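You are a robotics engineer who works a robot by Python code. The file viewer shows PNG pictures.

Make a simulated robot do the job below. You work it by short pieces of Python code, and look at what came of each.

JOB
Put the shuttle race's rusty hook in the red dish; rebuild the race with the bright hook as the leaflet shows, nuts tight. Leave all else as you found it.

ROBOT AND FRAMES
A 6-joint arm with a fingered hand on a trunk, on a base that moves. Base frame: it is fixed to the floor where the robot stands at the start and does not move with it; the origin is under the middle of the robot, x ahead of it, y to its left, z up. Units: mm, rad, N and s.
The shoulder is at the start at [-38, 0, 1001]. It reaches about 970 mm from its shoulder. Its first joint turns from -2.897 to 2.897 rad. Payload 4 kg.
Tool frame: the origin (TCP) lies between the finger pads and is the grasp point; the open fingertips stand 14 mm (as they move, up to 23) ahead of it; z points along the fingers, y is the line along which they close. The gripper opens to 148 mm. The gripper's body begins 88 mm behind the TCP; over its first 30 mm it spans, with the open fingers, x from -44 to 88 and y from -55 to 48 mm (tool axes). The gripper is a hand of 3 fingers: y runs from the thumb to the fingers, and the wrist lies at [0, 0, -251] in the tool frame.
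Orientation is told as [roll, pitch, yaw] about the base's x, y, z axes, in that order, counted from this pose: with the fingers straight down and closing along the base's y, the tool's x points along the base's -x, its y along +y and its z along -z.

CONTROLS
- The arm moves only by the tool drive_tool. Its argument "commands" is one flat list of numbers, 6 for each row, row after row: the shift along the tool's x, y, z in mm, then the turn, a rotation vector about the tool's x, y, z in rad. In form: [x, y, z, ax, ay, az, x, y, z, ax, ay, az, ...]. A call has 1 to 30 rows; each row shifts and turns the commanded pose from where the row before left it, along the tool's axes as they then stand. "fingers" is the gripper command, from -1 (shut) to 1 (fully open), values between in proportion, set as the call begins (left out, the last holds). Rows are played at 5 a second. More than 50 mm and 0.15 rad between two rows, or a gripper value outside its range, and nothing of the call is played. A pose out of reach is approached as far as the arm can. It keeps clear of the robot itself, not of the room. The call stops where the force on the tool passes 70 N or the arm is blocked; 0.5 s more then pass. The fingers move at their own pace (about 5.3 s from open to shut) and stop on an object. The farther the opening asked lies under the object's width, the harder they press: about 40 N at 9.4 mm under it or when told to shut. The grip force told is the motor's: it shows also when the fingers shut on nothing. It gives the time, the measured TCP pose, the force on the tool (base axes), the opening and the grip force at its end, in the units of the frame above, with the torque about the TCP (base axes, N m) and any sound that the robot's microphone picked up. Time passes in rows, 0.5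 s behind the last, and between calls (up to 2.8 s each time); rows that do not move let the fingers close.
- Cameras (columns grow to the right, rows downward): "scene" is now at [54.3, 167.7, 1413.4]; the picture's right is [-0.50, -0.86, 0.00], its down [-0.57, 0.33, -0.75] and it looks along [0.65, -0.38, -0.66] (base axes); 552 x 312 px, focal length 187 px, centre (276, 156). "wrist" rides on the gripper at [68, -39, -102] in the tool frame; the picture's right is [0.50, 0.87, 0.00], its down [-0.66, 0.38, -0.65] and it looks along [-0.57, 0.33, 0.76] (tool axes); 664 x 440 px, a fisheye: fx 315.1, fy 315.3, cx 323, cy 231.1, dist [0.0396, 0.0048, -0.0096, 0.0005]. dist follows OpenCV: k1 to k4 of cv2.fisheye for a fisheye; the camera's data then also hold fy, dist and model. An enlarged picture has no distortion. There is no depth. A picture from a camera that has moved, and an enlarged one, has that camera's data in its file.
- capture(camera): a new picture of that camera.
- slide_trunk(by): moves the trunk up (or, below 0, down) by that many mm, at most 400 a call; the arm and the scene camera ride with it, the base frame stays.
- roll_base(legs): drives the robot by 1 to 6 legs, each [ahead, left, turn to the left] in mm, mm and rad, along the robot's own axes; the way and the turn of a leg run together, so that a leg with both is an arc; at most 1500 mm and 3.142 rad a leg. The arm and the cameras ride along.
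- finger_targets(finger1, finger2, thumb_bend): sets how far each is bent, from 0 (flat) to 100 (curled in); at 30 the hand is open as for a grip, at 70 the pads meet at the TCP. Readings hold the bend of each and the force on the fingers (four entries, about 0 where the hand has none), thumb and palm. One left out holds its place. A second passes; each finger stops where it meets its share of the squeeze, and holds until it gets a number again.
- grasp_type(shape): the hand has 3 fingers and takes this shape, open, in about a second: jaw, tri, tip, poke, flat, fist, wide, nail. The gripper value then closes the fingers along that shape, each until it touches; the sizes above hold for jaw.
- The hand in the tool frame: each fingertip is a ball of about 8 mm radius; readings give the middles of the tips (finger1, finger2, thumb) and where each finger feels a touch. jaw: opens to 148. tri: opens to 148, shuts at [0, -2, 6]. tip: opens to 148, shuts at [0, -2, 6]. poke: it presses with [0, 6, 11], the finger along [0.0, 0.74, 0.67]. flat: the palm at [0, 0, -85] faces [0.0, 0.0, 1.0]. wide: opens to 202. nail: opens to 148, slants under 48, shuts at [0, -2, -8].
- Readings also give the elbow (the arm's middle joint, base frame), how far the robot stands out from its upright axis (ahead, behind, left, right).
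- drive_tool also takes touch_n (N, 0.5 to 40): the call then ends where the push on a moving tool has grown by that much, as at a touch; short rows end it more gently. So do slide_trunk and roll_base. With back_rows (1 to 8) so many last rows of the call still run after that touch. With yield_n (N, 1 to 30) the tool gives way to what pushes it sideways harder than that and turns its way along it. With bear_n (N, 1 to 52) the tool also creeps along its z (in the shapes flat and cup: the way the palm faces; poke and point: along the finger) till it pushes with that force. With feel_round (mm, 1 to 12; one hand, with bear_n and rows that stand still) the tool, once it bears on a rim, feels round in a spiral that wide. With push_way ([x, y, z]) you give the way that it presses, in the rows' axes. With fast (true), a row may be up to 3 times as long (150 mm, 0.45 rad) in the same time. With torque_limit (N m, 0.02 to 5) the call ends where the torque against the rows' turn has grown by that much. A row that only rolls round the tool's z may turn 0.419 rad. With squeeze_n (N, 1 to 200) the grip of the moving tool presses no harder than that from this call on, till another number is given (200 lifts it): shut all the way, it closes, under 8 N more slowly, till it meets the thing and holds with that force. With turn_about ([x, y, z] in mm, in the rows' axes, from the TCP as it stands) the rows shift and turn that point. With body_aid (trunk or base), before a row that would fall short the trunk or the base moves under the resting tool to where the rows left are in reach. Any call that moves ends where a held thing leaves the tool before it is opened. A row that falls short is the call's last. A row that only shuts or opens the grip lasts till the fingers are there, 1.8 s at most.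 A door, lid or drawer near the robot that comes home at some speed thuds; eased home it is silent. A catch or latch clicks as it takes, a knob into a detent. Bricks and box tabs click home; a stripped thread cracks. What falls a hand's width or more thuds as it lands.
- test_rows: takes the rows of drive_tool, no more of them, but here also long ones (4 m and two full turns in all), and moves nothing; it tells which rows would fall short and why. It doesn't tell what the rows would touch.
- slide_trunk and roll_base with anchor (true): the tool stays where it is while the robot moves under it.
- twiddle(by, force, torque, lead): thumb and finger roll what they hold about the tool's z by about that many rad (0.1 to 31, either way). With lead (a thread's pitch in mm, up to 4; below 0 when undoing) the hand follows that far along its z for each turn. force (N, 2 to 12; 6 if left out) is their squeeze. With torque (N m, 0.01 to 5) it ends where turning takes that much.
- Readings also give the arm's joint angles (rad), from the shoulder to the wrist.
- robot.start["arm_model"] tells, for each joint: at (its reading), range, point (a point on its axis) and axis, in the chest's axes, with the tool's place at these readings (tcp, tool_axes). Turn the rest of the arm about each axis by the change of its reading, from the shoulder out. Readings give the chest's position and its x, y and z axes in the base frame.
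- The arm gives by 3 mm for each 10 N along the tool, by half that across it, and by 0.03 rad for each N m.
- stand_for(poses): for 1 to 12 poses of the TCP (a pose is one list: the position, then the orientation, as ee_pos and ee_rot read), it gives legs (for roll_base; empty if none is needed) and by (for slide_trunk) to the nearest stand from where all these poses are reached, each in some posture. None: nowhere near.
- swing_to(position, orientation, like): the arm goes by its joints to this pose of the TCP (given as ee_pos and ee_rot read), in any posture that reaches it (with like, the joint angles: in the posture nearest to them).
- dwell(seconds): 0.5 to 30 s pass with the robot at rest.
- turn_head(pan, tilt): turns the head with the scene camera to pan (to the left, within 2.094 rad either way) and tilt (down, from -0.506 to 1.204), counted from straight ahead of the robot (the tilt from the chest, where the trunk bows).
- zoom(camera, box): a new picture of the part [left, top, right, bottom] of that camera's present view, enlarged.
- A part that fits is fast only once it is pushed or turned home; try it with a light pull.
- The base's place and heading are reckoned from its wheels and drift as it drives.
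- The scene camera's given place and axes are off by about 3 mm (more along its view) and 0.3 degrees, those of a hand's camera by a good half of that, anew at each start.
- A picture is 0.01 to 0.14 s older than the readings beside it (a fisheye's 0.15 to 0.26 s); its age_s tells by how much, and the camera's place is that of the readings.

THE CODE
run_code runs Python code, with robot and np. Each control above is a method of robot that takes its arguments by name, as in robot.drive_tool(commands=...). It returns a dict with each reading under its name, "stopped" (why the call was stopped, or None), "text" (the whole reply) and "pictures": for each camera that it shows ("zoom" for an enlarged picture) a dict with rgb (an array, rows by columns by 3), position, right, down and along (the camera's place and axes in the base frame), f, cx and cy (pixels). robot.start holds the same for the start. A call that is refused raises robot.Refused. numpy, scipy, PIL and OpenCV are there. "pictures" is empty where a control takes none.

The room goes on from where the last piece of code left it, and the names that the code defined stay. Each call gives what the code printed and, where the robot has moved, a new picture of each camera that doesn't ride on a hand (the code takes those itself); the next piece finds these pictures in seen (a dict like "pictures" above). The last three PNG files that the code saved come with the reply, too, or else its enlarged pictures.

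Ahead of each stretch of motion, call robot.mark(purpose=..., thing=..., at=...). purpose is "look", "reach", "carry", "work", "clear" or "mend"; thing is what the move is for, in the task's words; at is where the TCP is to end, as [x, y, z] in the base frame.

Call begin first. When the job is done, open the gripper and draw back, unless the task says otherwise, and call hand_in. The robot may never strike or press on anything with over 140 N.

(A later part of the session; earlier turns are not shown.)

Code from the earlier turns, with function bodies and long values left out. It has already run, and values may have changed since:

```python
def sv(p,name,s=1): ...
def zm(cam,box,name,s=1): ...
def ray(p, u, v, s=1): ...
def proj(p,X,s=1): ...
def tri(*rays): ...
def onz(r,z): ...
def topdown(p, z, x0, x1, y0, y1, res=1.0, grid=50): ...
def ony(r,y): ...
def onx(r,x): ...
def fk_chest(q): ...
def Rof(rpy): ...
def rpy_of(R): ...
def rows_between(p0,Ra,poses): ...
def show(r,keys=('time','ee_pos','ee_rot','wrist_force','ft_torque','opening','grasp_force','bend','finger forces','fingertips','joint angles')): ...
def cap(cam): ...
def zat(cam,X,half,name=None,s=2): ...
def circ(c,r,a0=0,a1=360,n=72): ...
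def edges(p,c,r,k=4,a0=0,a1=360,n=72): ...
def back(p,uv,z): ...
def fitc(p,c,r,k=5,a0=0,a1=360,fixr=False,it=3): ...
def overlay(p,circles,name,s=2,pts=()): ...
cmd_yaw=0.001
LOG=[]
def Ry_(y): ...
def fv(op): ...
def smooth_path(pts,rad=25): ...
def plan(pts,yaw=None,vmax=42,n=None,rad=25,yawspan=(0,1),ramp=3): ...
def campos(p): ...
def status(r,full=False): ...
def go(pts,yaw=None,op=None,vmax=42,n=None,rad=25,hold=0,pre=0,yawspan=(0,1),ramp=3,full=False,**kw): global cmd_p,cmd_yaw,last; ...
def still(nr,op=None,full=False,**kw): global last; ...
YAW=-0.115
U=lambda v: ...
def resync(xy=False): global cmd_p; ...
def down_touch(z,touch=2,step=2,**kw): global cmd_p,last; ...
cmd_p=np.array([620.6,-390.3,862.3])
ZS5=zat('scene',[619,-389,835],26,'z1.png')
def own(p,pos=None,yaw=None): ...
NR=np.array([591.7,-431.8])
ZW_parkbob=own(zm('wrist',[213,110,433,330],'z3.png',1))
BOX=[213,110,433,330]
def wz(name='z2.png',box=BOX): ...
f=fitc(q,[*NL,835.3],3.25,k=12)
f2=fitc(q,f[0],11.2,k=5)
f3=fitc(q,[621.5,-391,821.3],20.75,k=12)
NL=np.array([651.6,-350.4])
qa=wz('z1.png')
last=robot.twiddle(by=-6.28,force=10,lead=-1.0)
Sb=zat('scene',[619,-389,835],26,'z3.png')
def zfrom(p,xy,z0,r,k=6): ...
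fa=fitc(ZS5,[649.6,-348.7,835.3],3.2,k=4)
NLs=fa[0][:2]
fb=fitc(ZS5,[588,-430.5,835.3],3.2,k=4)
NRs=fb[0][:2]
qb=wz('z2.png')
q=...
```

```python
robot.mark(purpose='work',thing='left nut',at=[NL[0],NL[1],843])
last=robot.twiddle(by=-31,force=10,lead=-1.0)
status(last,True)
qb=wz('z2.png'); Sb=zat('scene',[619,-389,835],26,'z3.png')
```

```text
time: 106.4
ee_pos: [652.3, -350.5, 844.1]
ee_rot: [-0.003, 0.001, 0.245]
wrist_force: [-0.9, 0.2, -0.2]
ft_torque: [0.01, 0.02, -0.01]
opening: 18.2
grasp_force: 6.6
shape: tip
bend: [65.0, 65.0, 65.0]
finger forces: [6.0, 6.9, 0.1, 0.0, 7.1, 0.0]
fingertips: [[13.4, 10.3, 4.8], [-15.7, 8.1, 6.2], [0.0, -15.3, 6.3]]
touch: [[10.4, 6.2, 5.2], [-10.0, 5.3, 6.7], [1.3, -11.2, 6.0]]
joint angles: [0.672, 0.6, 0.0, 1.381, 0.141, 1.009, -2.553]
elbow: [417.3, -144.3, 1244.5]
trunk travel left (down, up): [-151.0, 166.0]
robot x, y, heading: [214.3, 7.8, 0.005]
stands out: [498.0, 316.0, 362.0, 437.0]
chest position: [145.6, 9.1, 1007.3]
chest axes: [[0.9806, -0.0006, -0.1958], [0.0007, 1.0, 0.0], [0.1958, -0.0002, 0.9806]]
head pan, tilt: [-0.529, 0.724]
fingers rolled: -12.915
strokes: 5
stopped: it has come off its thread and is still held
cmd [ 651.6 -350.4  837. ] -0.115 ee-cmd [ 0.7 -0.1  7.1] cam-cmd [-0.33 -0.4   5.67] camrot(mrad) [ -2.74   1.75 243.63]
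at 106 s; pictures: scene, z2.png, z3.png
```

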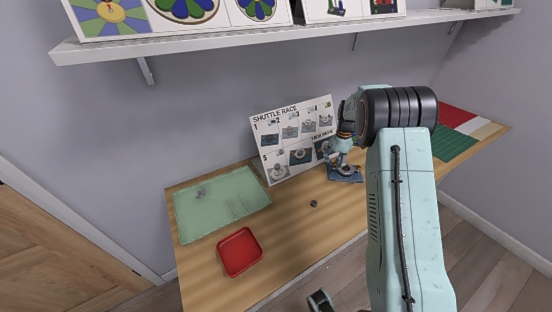

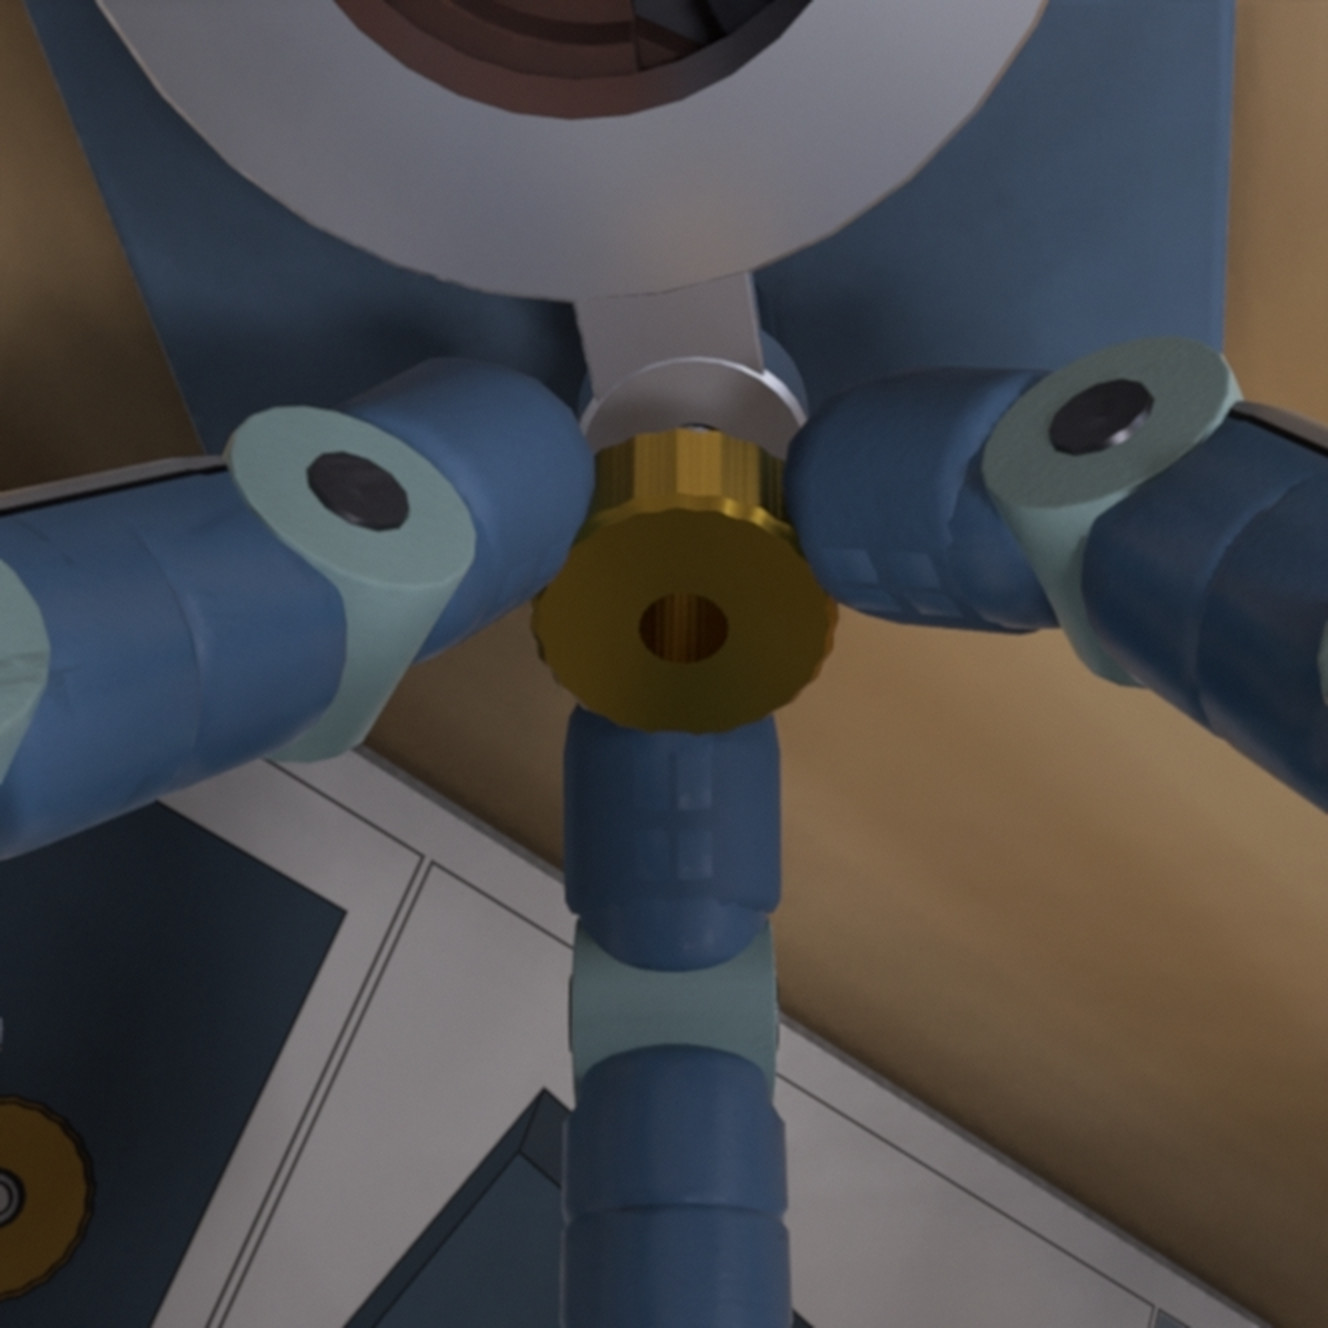

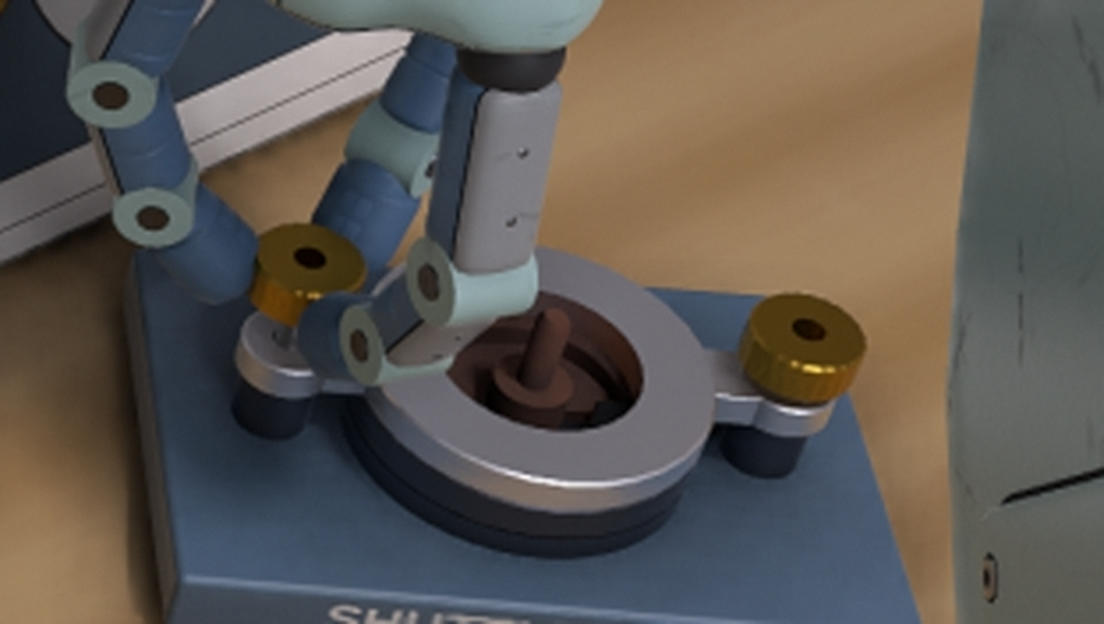

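```python
def fullsync():
    global cmd_p,cmd_yaw
    cmd_p=0.5*(LOG[-1][2]+LOG[-1][4])+[1.1,-0.3,0]; cmd_yaw=float(0.5*(LOG[-1][3][2]+LOG[-1][5][2])-0.002)
    print('sync',cmd_p,cmd_yaw)
fullsync()
robot.mark(purpose='carry',thing='left nut',at=[625,-235,795])
go([cmd_p+[0,0,7]],vmax=3,ramp=2,op=0,squeeze_n=12)
if last['stopped'] is None:
    go([[cmd_p[0],cmd_p[1],870],[625,-235,856],[625,-235,801]],yaw=YAW,rad=30,vmax=32)
if last['stopped'] is None:
    down_touch(790,touch=2,step=1.5)
qb=wz('z2.png'); Sb=zat('scene',[625,-235,795],26,'z3.png')
```

```text
sync [ 652.88 -350.95  843.39] 0.24231478542321416
stopped: None | time: 107.6 | ee_pos: [651.2, -350.2, 850.4] | ee_rot: [-0.003, 0.001, 0.245] | wrist_force: [-0.5, -0.3, 0.2] | ft_torque: [-0.01, 0.01, -0.01] | opening: 17.6 | grasp_force: 9.1 | bend: [66.0, 65.0, 66.0] | finger forces: [8.4, 8.4, 0.0, 0.0, 9.1, 0.0] | fingertips: [[13.7, 9.4, 5.0], [-13.9, 9.2, 6.1], [0.0, -15.3, 6.3]] | joint angles: [0.674, 0.59, 0.0, 1.377, 0.14, 1.023, -2.552]
   touch : [[10.1, 6.1, 4.5], [-10.1, 5.9, 6.4], [0.8, -10.6, 5.9]]
   joints allow a turn about the tool's z of : [5.411, -0.349]
cmd [ 652.88 -350.95  850.39] 0.242 ee-cmd [-1.68  0.75  0.01] cam-cmd [-0.74  1.21  0.01] camrot(mrad) [ -4.33   1.97 244.3 ]
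stopped: None | time: 109.9 | ee_pos: [622.4, -235.7, 801.3] | ee_rot: [-0.003, 0.007, -0.114] | wrist_force: [-0.4, 0.1, -0.1] | ft_torque: [0.03, 0.0, 0.02] | opening: 18.2 | grasp_force: 8.2 | bend: [65.0, 66.0, 65.0] | finger forces: [8.0, 8.1, 0.0, 0.0, 8.8, 0.0] | fingertips: [[15.4, 8.6, 5.2], [-13.9, 9.2, 6.1], [0.0, -15.3, 6.3]] | joint angles: [0.513, 0.456, 0.0, 1.777, 0.133, 0.745, -2.061]
   touch : [[10.5, 5.4, 5.7], [-8.4, 5.9, 5.7], [1.3, -10.7, 6.0]]
   joints allow a turn about the tool's z of : [5.061, -0.873]
cmd [ 625. -235.  801.] -0.115 ee-cmd [-2.6 -0.7  0.3] cam-cmd [-2.05 -0.01 -0.76] camrot(mrad) [  -4.41    5.83 -113.5 ]
stopped: stopped in row 6: the force on the tool changed by as much as was asked; the commanded pose now lies on the row's line, as far along as the tool got | time: 111.5 | ee_pos: [624.1, -234.2, 795.4] | ee_rot: [-0.005, 0.007, -0.114] | wrist_force: [0.1, 1.0, 0.5] | ft_torque: [-0.02, 0.0, 0.01] | opening: 17.5 | grasp_force: 8.2 | bend: [65.0, 66.0, 66.0] | finger forces: [7.9, 8.1, 0.0, 0.0, 10.2, 0.1] | fingertips: [[15.4, 8.6, 5.2], [-13.9, 9.2, 6.1], [0.0, -15.3, 6.3]] | joint angles: [0.51, 0.464, 0.0, 1.782, 0.134, 0.731, -2.061]
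   touch : [[10.0, 5.8, 4.8], [-8.5, 5.3, 6.2], [0.0, -11.5, 7.8]]
   joints allow a turn about the tool's z of : [5.061, -0.873]
   stopped in row 6 : the force on the tool changed by as much as was asked; the commanded pose now lies on the row's line, as far along as the tool got
cmd [ 625. -235.  790.] -0.115 ee-cmd [-0.9  0.8  5.4] cam-cmd [-2.77 -0.17  4.93] camrot(mrad) [  -4.76    4.12 -113.61]
at 112 s; pictures: scene, z2.png, z3.png
```

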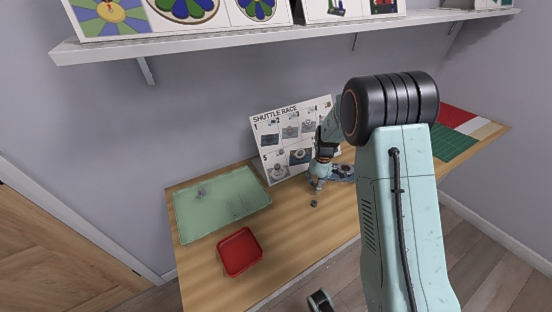

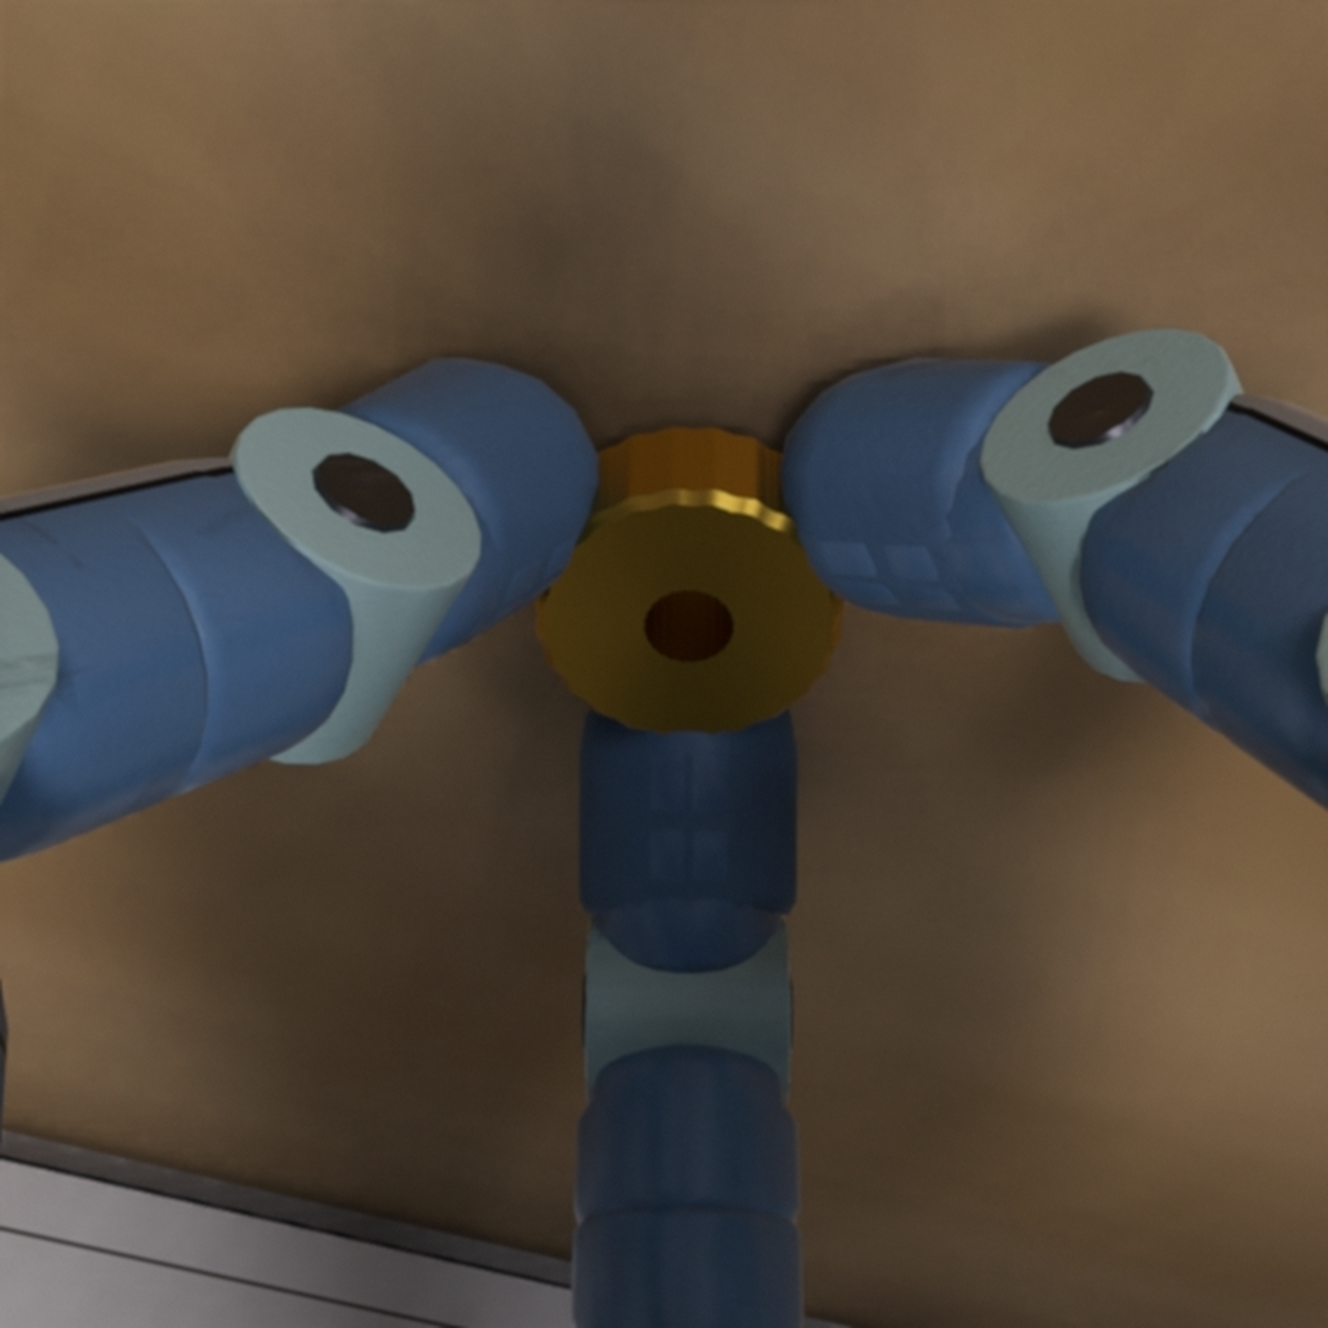

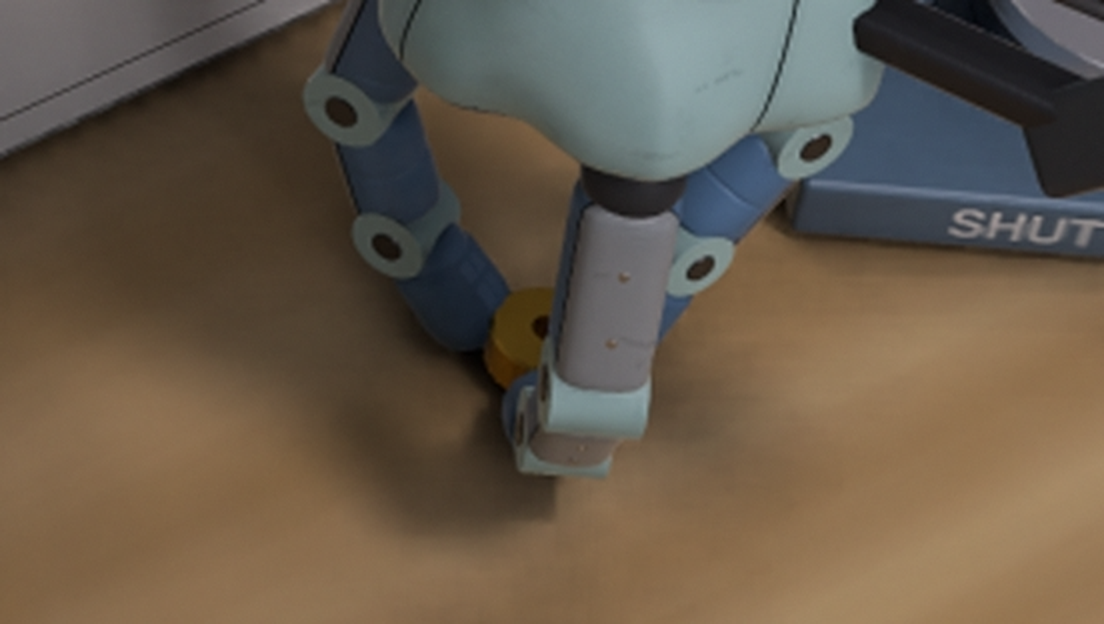

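```python
def go(pts,yaw=None,op=None,vmax=42,n=None,rad=25,hold=0,pre=0,yawspan=(0,1),ramp=3,full=False,level=False,**kw):
    global cmd_p,cmd_yaw,last
    ps=plan(pts,yaw,vmax,n,rad,yawspan,ramp)
    Ra=Ry_(cmd_yaw)
    if level:
        t=np.mean([0.5*(l[3][:2]-[0.00215,0.0003]+l[5][:2]-[0.0037,0.0012]) for l in LOG[-int(level):]],0)
        Ra=Rof([t[0],t[1],cmd_yaw])
    rows=[0.]*6*pre+rows_between(cmd_p,Ra,[(p,Ry_(y)) for p,y in ps])+[0.]*6*hold
    if op is not None: kw['fingers']=fv(op)
    last=robot.drive_tool(commands=rows,**kw)
    cmd_p,cmd_yaw=ps[-1][0].copy(),ps[-1][1]
    status(last,full)
    return last
def settle(n=4):
    for i in range(n): cap('wrist')
PARK_L=cmd_p.copy()
robot.mark(purpose='clear',thing='left nut',at=[625,-235,830])
still(3,op=34); settle()
ZW_parkL=wz('z1.png')
robot.mark(purpose='reach',thing='right nut',at=[NR[0],NR[1],837])
NR=np.array([592.3,-431.8])
go([[625,-235,872],[NR[0],NR[1],876],[NR[0],NR[1],853]],rad=35,level=3)
settle(6)
q=wz()
f=fitc(q,[*NR,835.3],3.25,k=12); f2=fitc(q,f[0],11.2,k=5); print(f,f2)
f3=fitc(q,[621.5,-391,821.3],20.75,k=12); print(f3)
overlay(q,[f[:2],f2[:2],f3[:2]],'z2.png')
Sb=zat('scene',[619,-389,835],26,'z3.png')
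```

```text
stopped: None | time: 112.9 | ee_pos: [624.1, -234.3, 795.3] | ee_rot: [-0.003, 0.007, -0.114] | wrist_force: [0.1, 0.2, 0.2] | ft_torque: [0.02, -0.02, -0.02] | opening: 35.4 | grasp_force: 0.1 | bend: [61.0, 61.0, 61.0] | finger forces: [0.1, 0.2, 0.0, 0.0, 0.0, 0.1] | fingertips: [[22.3, 13.3, 6.3], [-21.6, 12.6, 5.5], [0.3, -25.5, 5.3]] | joint angles: [0.51, 0.464, 0.0, 1.782, 0.134, 0.731, -2.061]
   mean force : [-0.11, -0.05, 0.57]
   joints allow a turn about the tool's z of : [5.061, -0.873]
cmd [ 625.   -235.    795.17] -0.115 ee-cmd [-0.9   0.7   0.13] cam-cmd [-2.77 -0.23 -0.41] camrot(mrad) [  -4.27    4.12 -113.68]
stopped: None | time: 115.4 | ee_pos: [588.8, -432.5, 851.4] | ee_rot: [0.004, -0.003, -0.112] | wrist_force: [1.0, 0.2, -0.6] | ft_torque: [0.01, 0.0, -0.05] | opening: 35.4 | grasp_force: 0.0 | bend: [61.0, 61.0, 61.0] | finger forces: [0.0, 0.0, 0.0, 0.0, 0.1, 0.1] | fingertips: [[22.3, 13.3, 6.3], [-21.6, 12.6, 5.5], [0.3, -25.5, 5.3]] | joint angles: [0.853, 0.635, 0.0, 1.333, 0.178, 1.051, -2.393]
   joints allow a turn about the tool's z of : [5.411, -0.524]
cmd [ 592.3 -431.8  853. ] -0.115 ee-cmd [-3.5 -0.7 -1.6] cam-cmd [-4.46 -0.28 -1.39] camrot(mrad) [   6.1    -4.06 -112.34]
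(array([ 594.62, -431.96,  835.3 ]), 3.32, 0.03, 68) (array([ 594.08, -432.24,  835.3 ]), 11.32, 0.06, 72)
(array([ 624.14, -391.13,  821.3 ]), 20.72, 0.04, 61)
at 115 s; pictures: scene, z1.png, z2.png, z3.png
```

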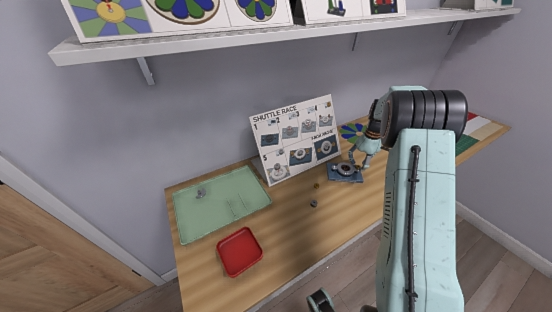

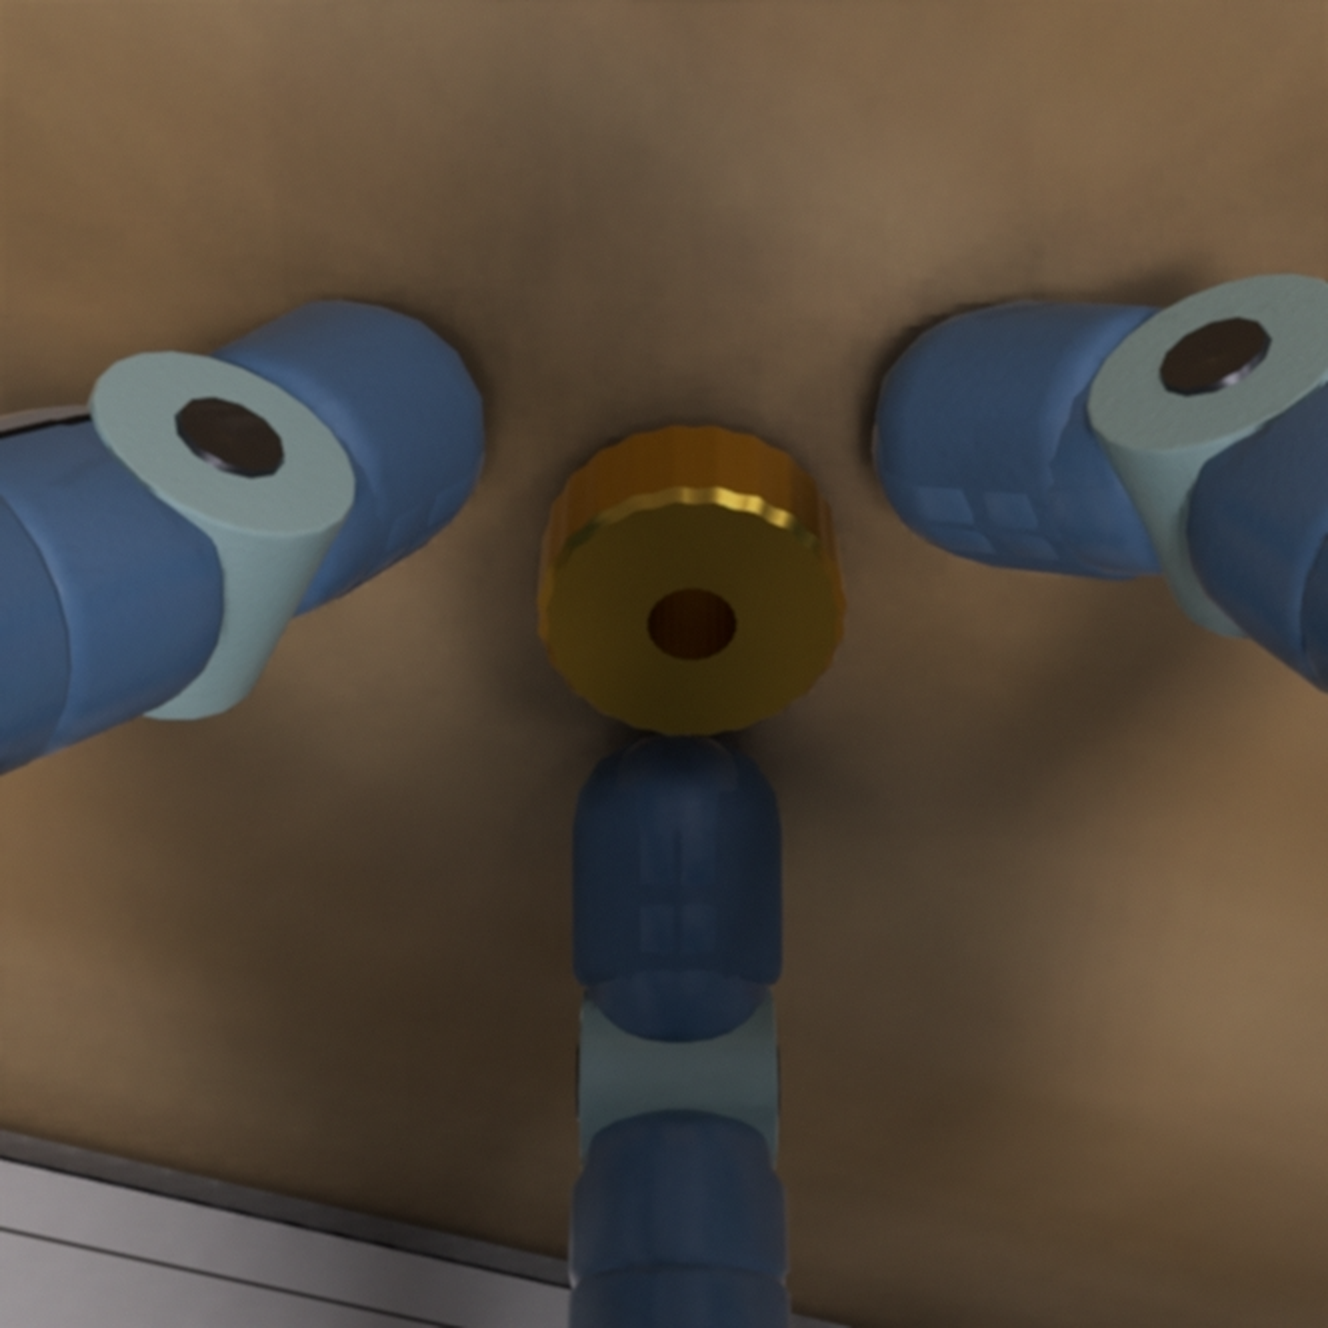

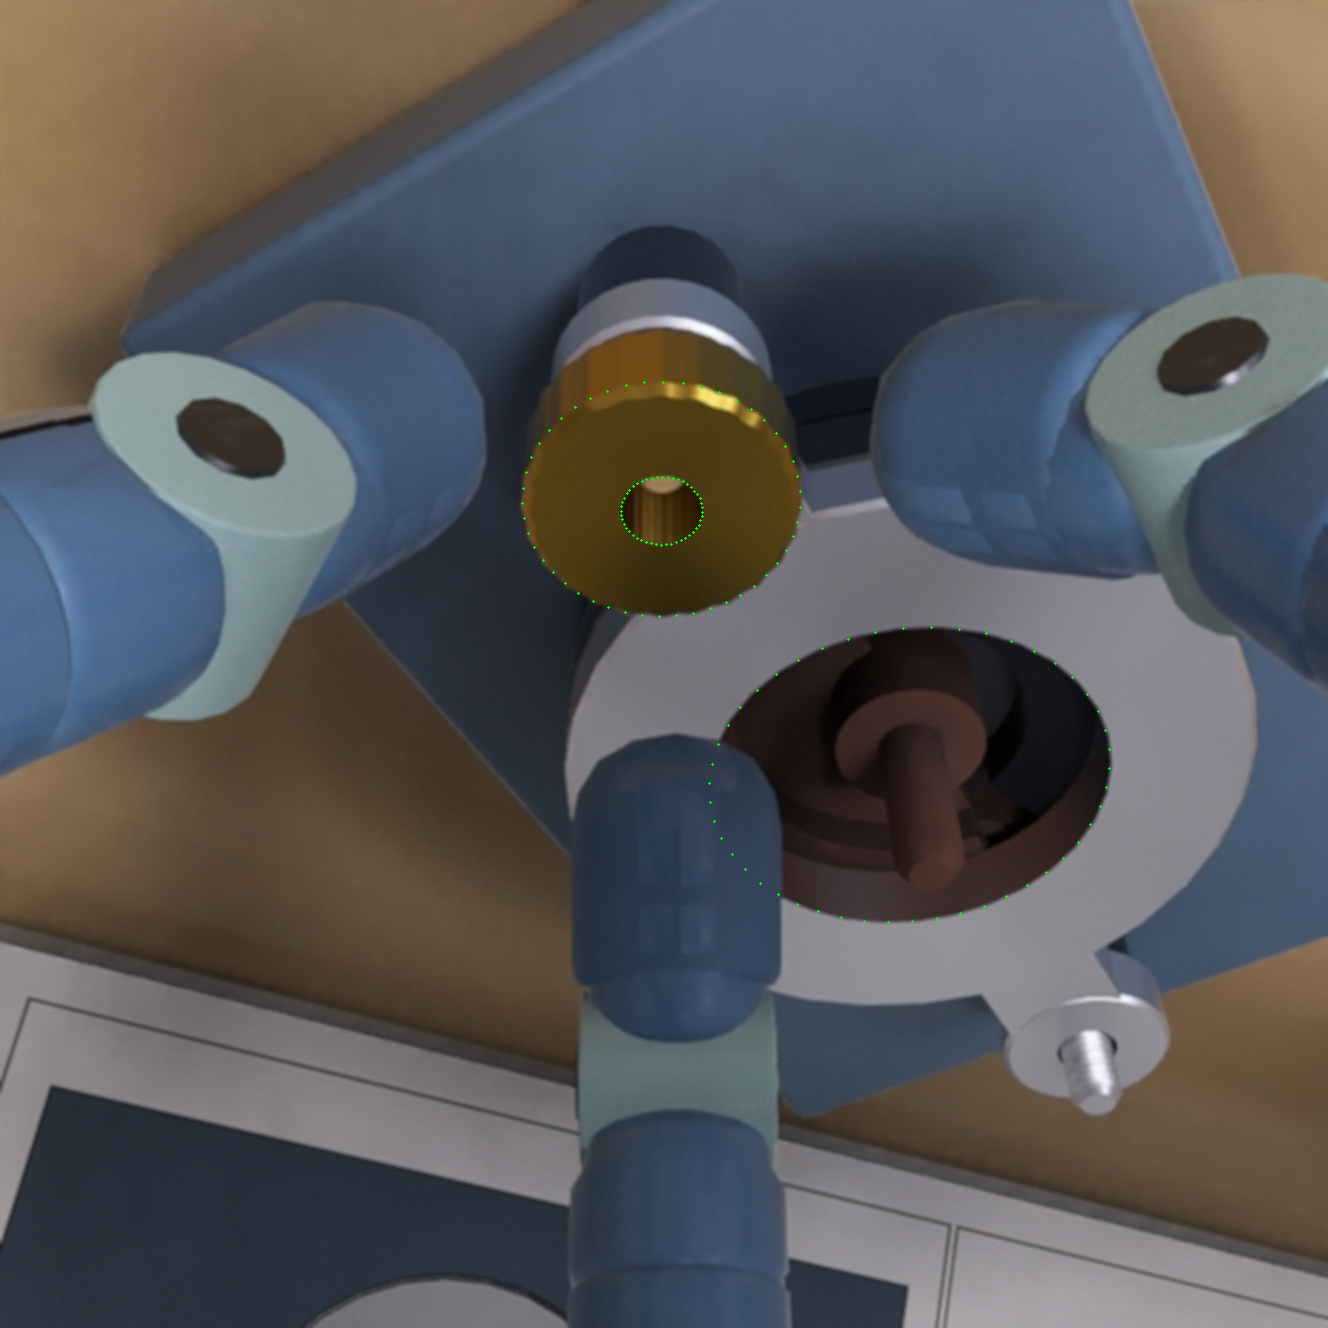

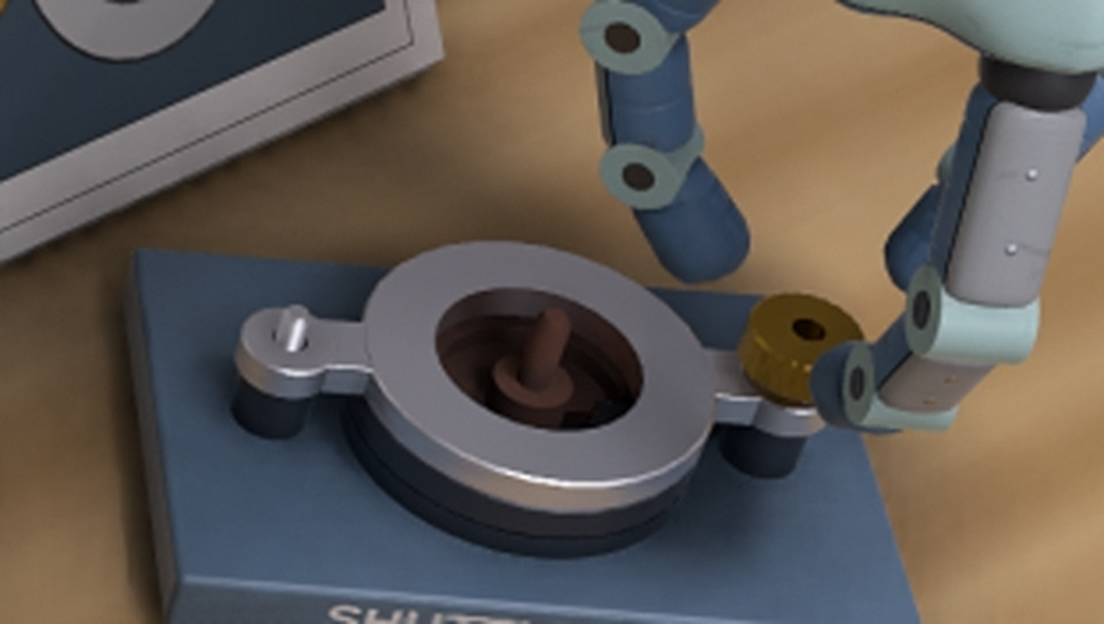

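```python
cmd_p=cmd_p+[-2.0,0.2,-1.0]
NR=np.array([592.0,-431.9])
go([[*NR,837.2]],n=4,level=1); settle()
qa=wz('z1.png'); f=fitc(qa,[*NR,835.3],3.25,k=12); print(f,fitc(qa,[621.5,-391,821.3],20.75,k=12))
if np.linalg.norm(f[0][:2]-cmd_p[:2])<1.2:
    robot.mark(purpose='work',thing='right nut',at=[NR[0],NR[1],843])
    last=robot.twiddle(by=-31,force=10,lead=-1.0)
    status(last,True)
    qb=wz('z2.png'); Sb=zat('scene',[619,-389,835],26,'z3.png')
```

```text
stopped: None | time: 116.5 | ee_pos: [590.8, -432.2, 836.9] | ee_rot: [0.004, -0.003, -0.112] | wrist_force: [-0.4, -0.6, 0.7] | ft_torque: [-0.03, 0.0, -0.03] | opening: 35.4 | grasp_force: 0.1 | bend: [61.0, 61.0, 61.0] | finger forces: [0.1, 0.0, 0.0, 0.1, 0.0, 0.0] | fingertips: [[22.3, 13.3, 6.3], [-21.6, 12.6, 5.5], [0.3, -25.5, 5.3]] | joint angles: [0.846, 0.656, 0.0, 1.339, 0.18, 1.023, -2.389]
   joints allow a turn about the tool's z of : [5.411, -0.524]
cmd [ 592.  -431.9  837.2] -0.115 ee-cmd [-1.2 -0.3 -0.3] cam-cmd [-0.87  0.07  0.47] camrot(mrad) [   5.01   -3.91 -113.03]
(array([ 591.62, -431.7 ,  835.3 ]), 3.3, 0.03, 67) (array([ 621.  , -391.02,  821.3 ]), 20.63, 0.04, 58)
time: 177.6
ee_pos: [590.0, -432.8, 838.3]
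ee_rot: [0.008, 0.008, 0.074]
wrist_force: [-0.2, -0.6, -0.5]
mean force: [-0.22, 0.11, -0.37]
ft_torque: [0.01, -0.01, 0.02]
opening: 26.4
grasp_force: 0.0
shape: tip
bend: [63.0, 62.0, 63.0]
finger forces: [0.0, 0.1, 0.0, 0.0, 0.1, 0.1]
fingertips: [[17.3, 10.9, 4.6], [-19.6, 11.1, 5.7], [0.0, -20.2, 5.9]]
joint angles: [0.845, 0.661, 0.0, 1.323, 0.168, 1.042, -2.569]
elbow: [398.1, -183.8, 1237.4]
trunk travel left (down, up): [-151.0, 166.0]
robot x, y, heading: [214.3, 7.8, 0.005]
stands out: [437.0, 316.0, 362.0, 507.0]
chest position: [145.6, 9.1, 1007.3]
chest axes: [[0.9806, -0.0006, -0.1958], [0.0007, 1.0, 0.0], [0.1958, -0.0001, 0.9806]]
head pan, tilt: [-0.529, 0.724]
fingers rolled: -15.882
strokes: 6
cmd [ 592.  -431.9  837.2] -0.115 ee-cmd [-2.  -0.9  1.1] cam-cmd [-1.31 -1.33  1.35] camrot(mrad) [ 5.26  8.28 75.39]
at 178 s; pictures: scene, z1.png, z2.png, z3.png
```

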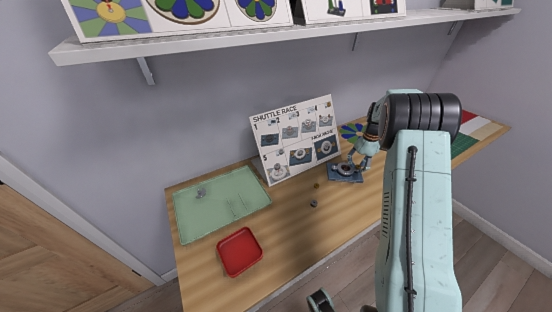

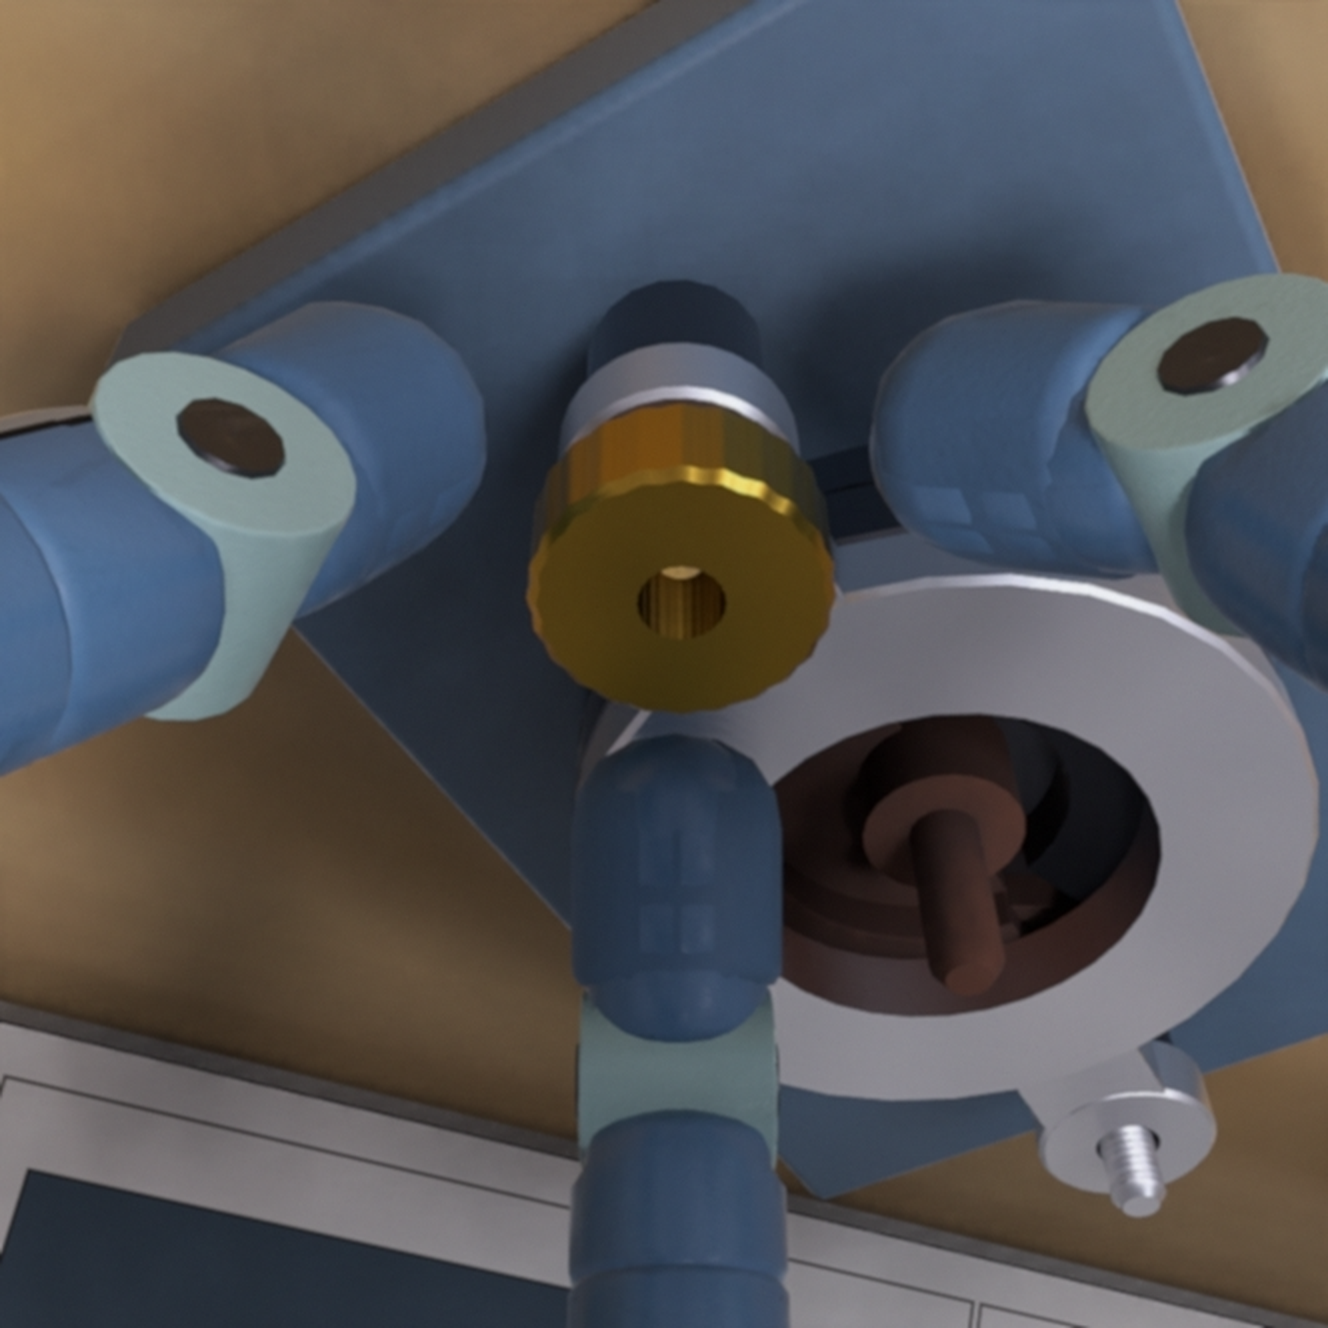

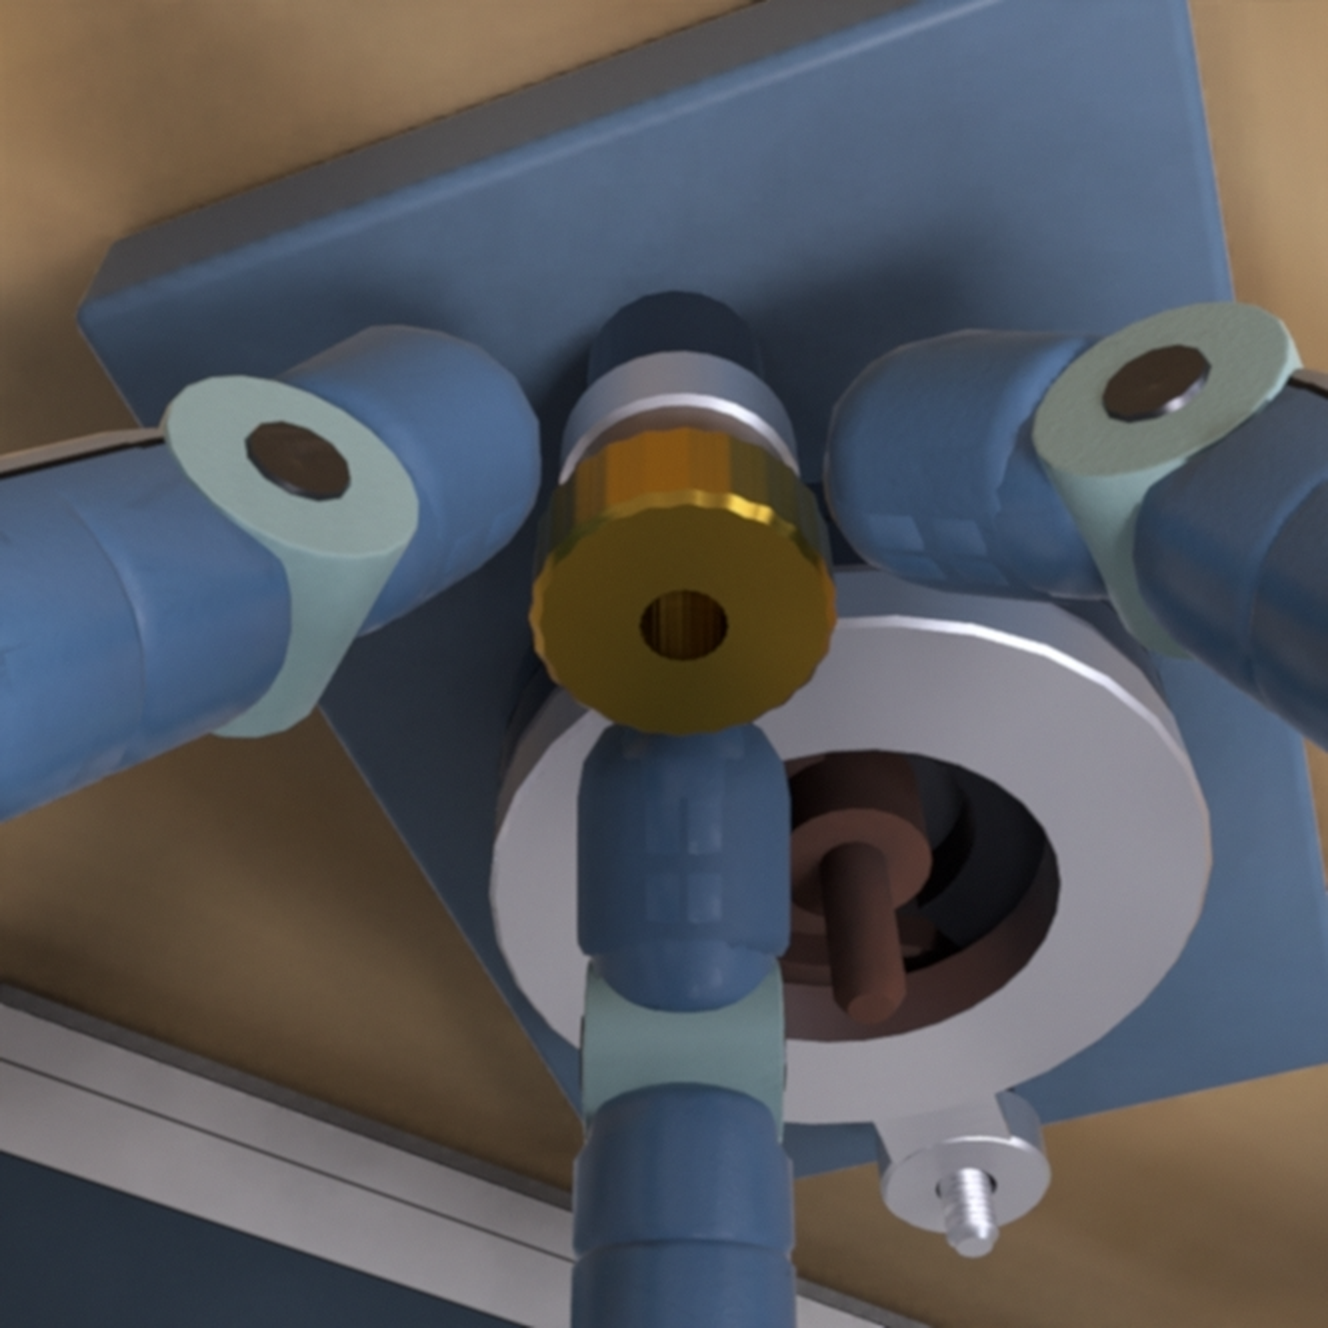

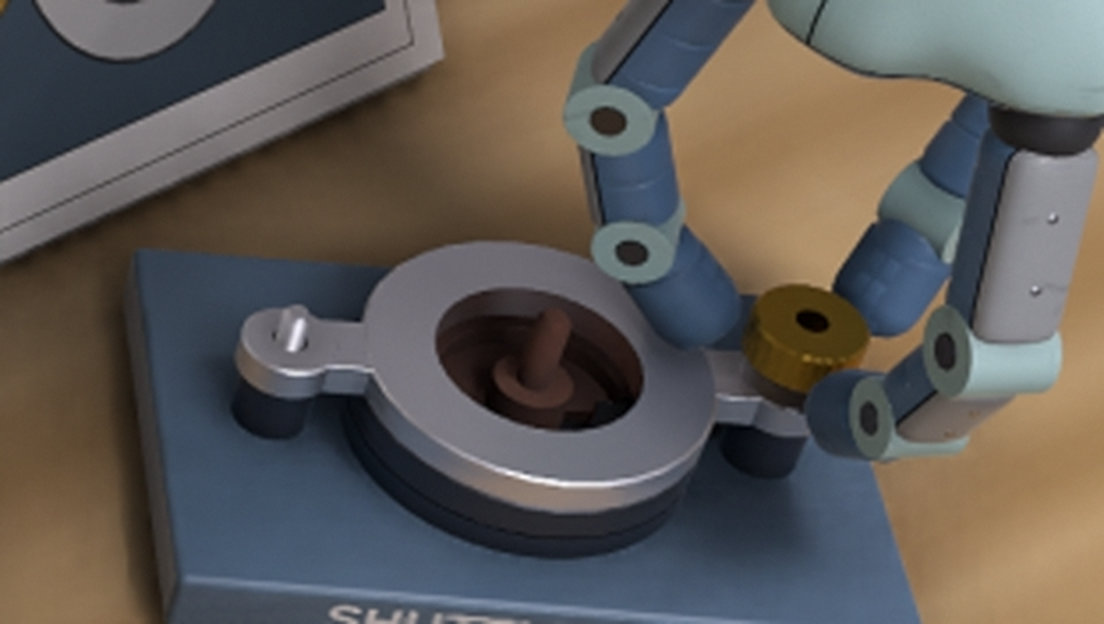

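```python
print(zfrom(Sb,NRs,837.8,3.2,k=3))
last=robot.twiddle(by=-10,force=10,lead=-1.0)
status(last,True)
fullsync(); settle()
qb=wz('z2.png'); Sb=zat('scene',[619,-389,835],26,'z3.png')
```

```text
(array([ 588.34, -430.61,  837.84]), 3.22)
time: 191.4
ee_pos: [591.5, -431.5, 842.5]
ee_rot: [0.008, 0.01, 0.074]
wrist_force: [-0.4, -0.1, -0.6]
ft_torque: [-0.02, 0.02, 0.02]
opening: 16.1
grasp_force: 7.2
shape: tip
bend: [65.0, 66.0, 66.0]
finger forces: [7.6, 7.0, 0.0, 0.0, 7.7, 0.1]
fingertips: [[14.1, 8.9, 6.4], [-13.9, 8.7, 4.1], [-0.6, -17.3, 7.5]]
touch: [[9.7, 6.4, 5.8], [-8.3, 4.4, 5.9], [-0.5, -12.0, 6.1]]
joint angles: [0.843, 0.656, 0.0, 1.318, 0.164, 1.054, -2.564]
elbow: [396.2, -184.4, 1236.6]
trunk travel left (down, up): [-151.0, 166.0]
robot x, y, heading: [214.3, 7.8, 0.005]
stands out: [439.0, 316.0, 362.0, 506.0]
chest position: [145.6, 9.1, 1007.3]
chest axes: [[0.9806, -0.0006, -0.1958], [0.0007, 1.0, 0.0], [0.1958, -0.0002, 0.9806]]
head pan, tilt: [-0.529, 0.724]
fingers rolled: -3.142
strokes: 2
stopped: it has come off its thread and is still held
cmd [ 592.  -431.9  837.2] -0.115 ee-cmd [-0.5  0.4  5.3] cam-cmd [-1.96 -0.22  6.63] camrot(mrad) [ 7.78 10.06 76.52]
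sync [ 591.87 -432.11  843.16] 0.07326094408958808
at 191 s; pictures: scene, z2.png, z3.png
```

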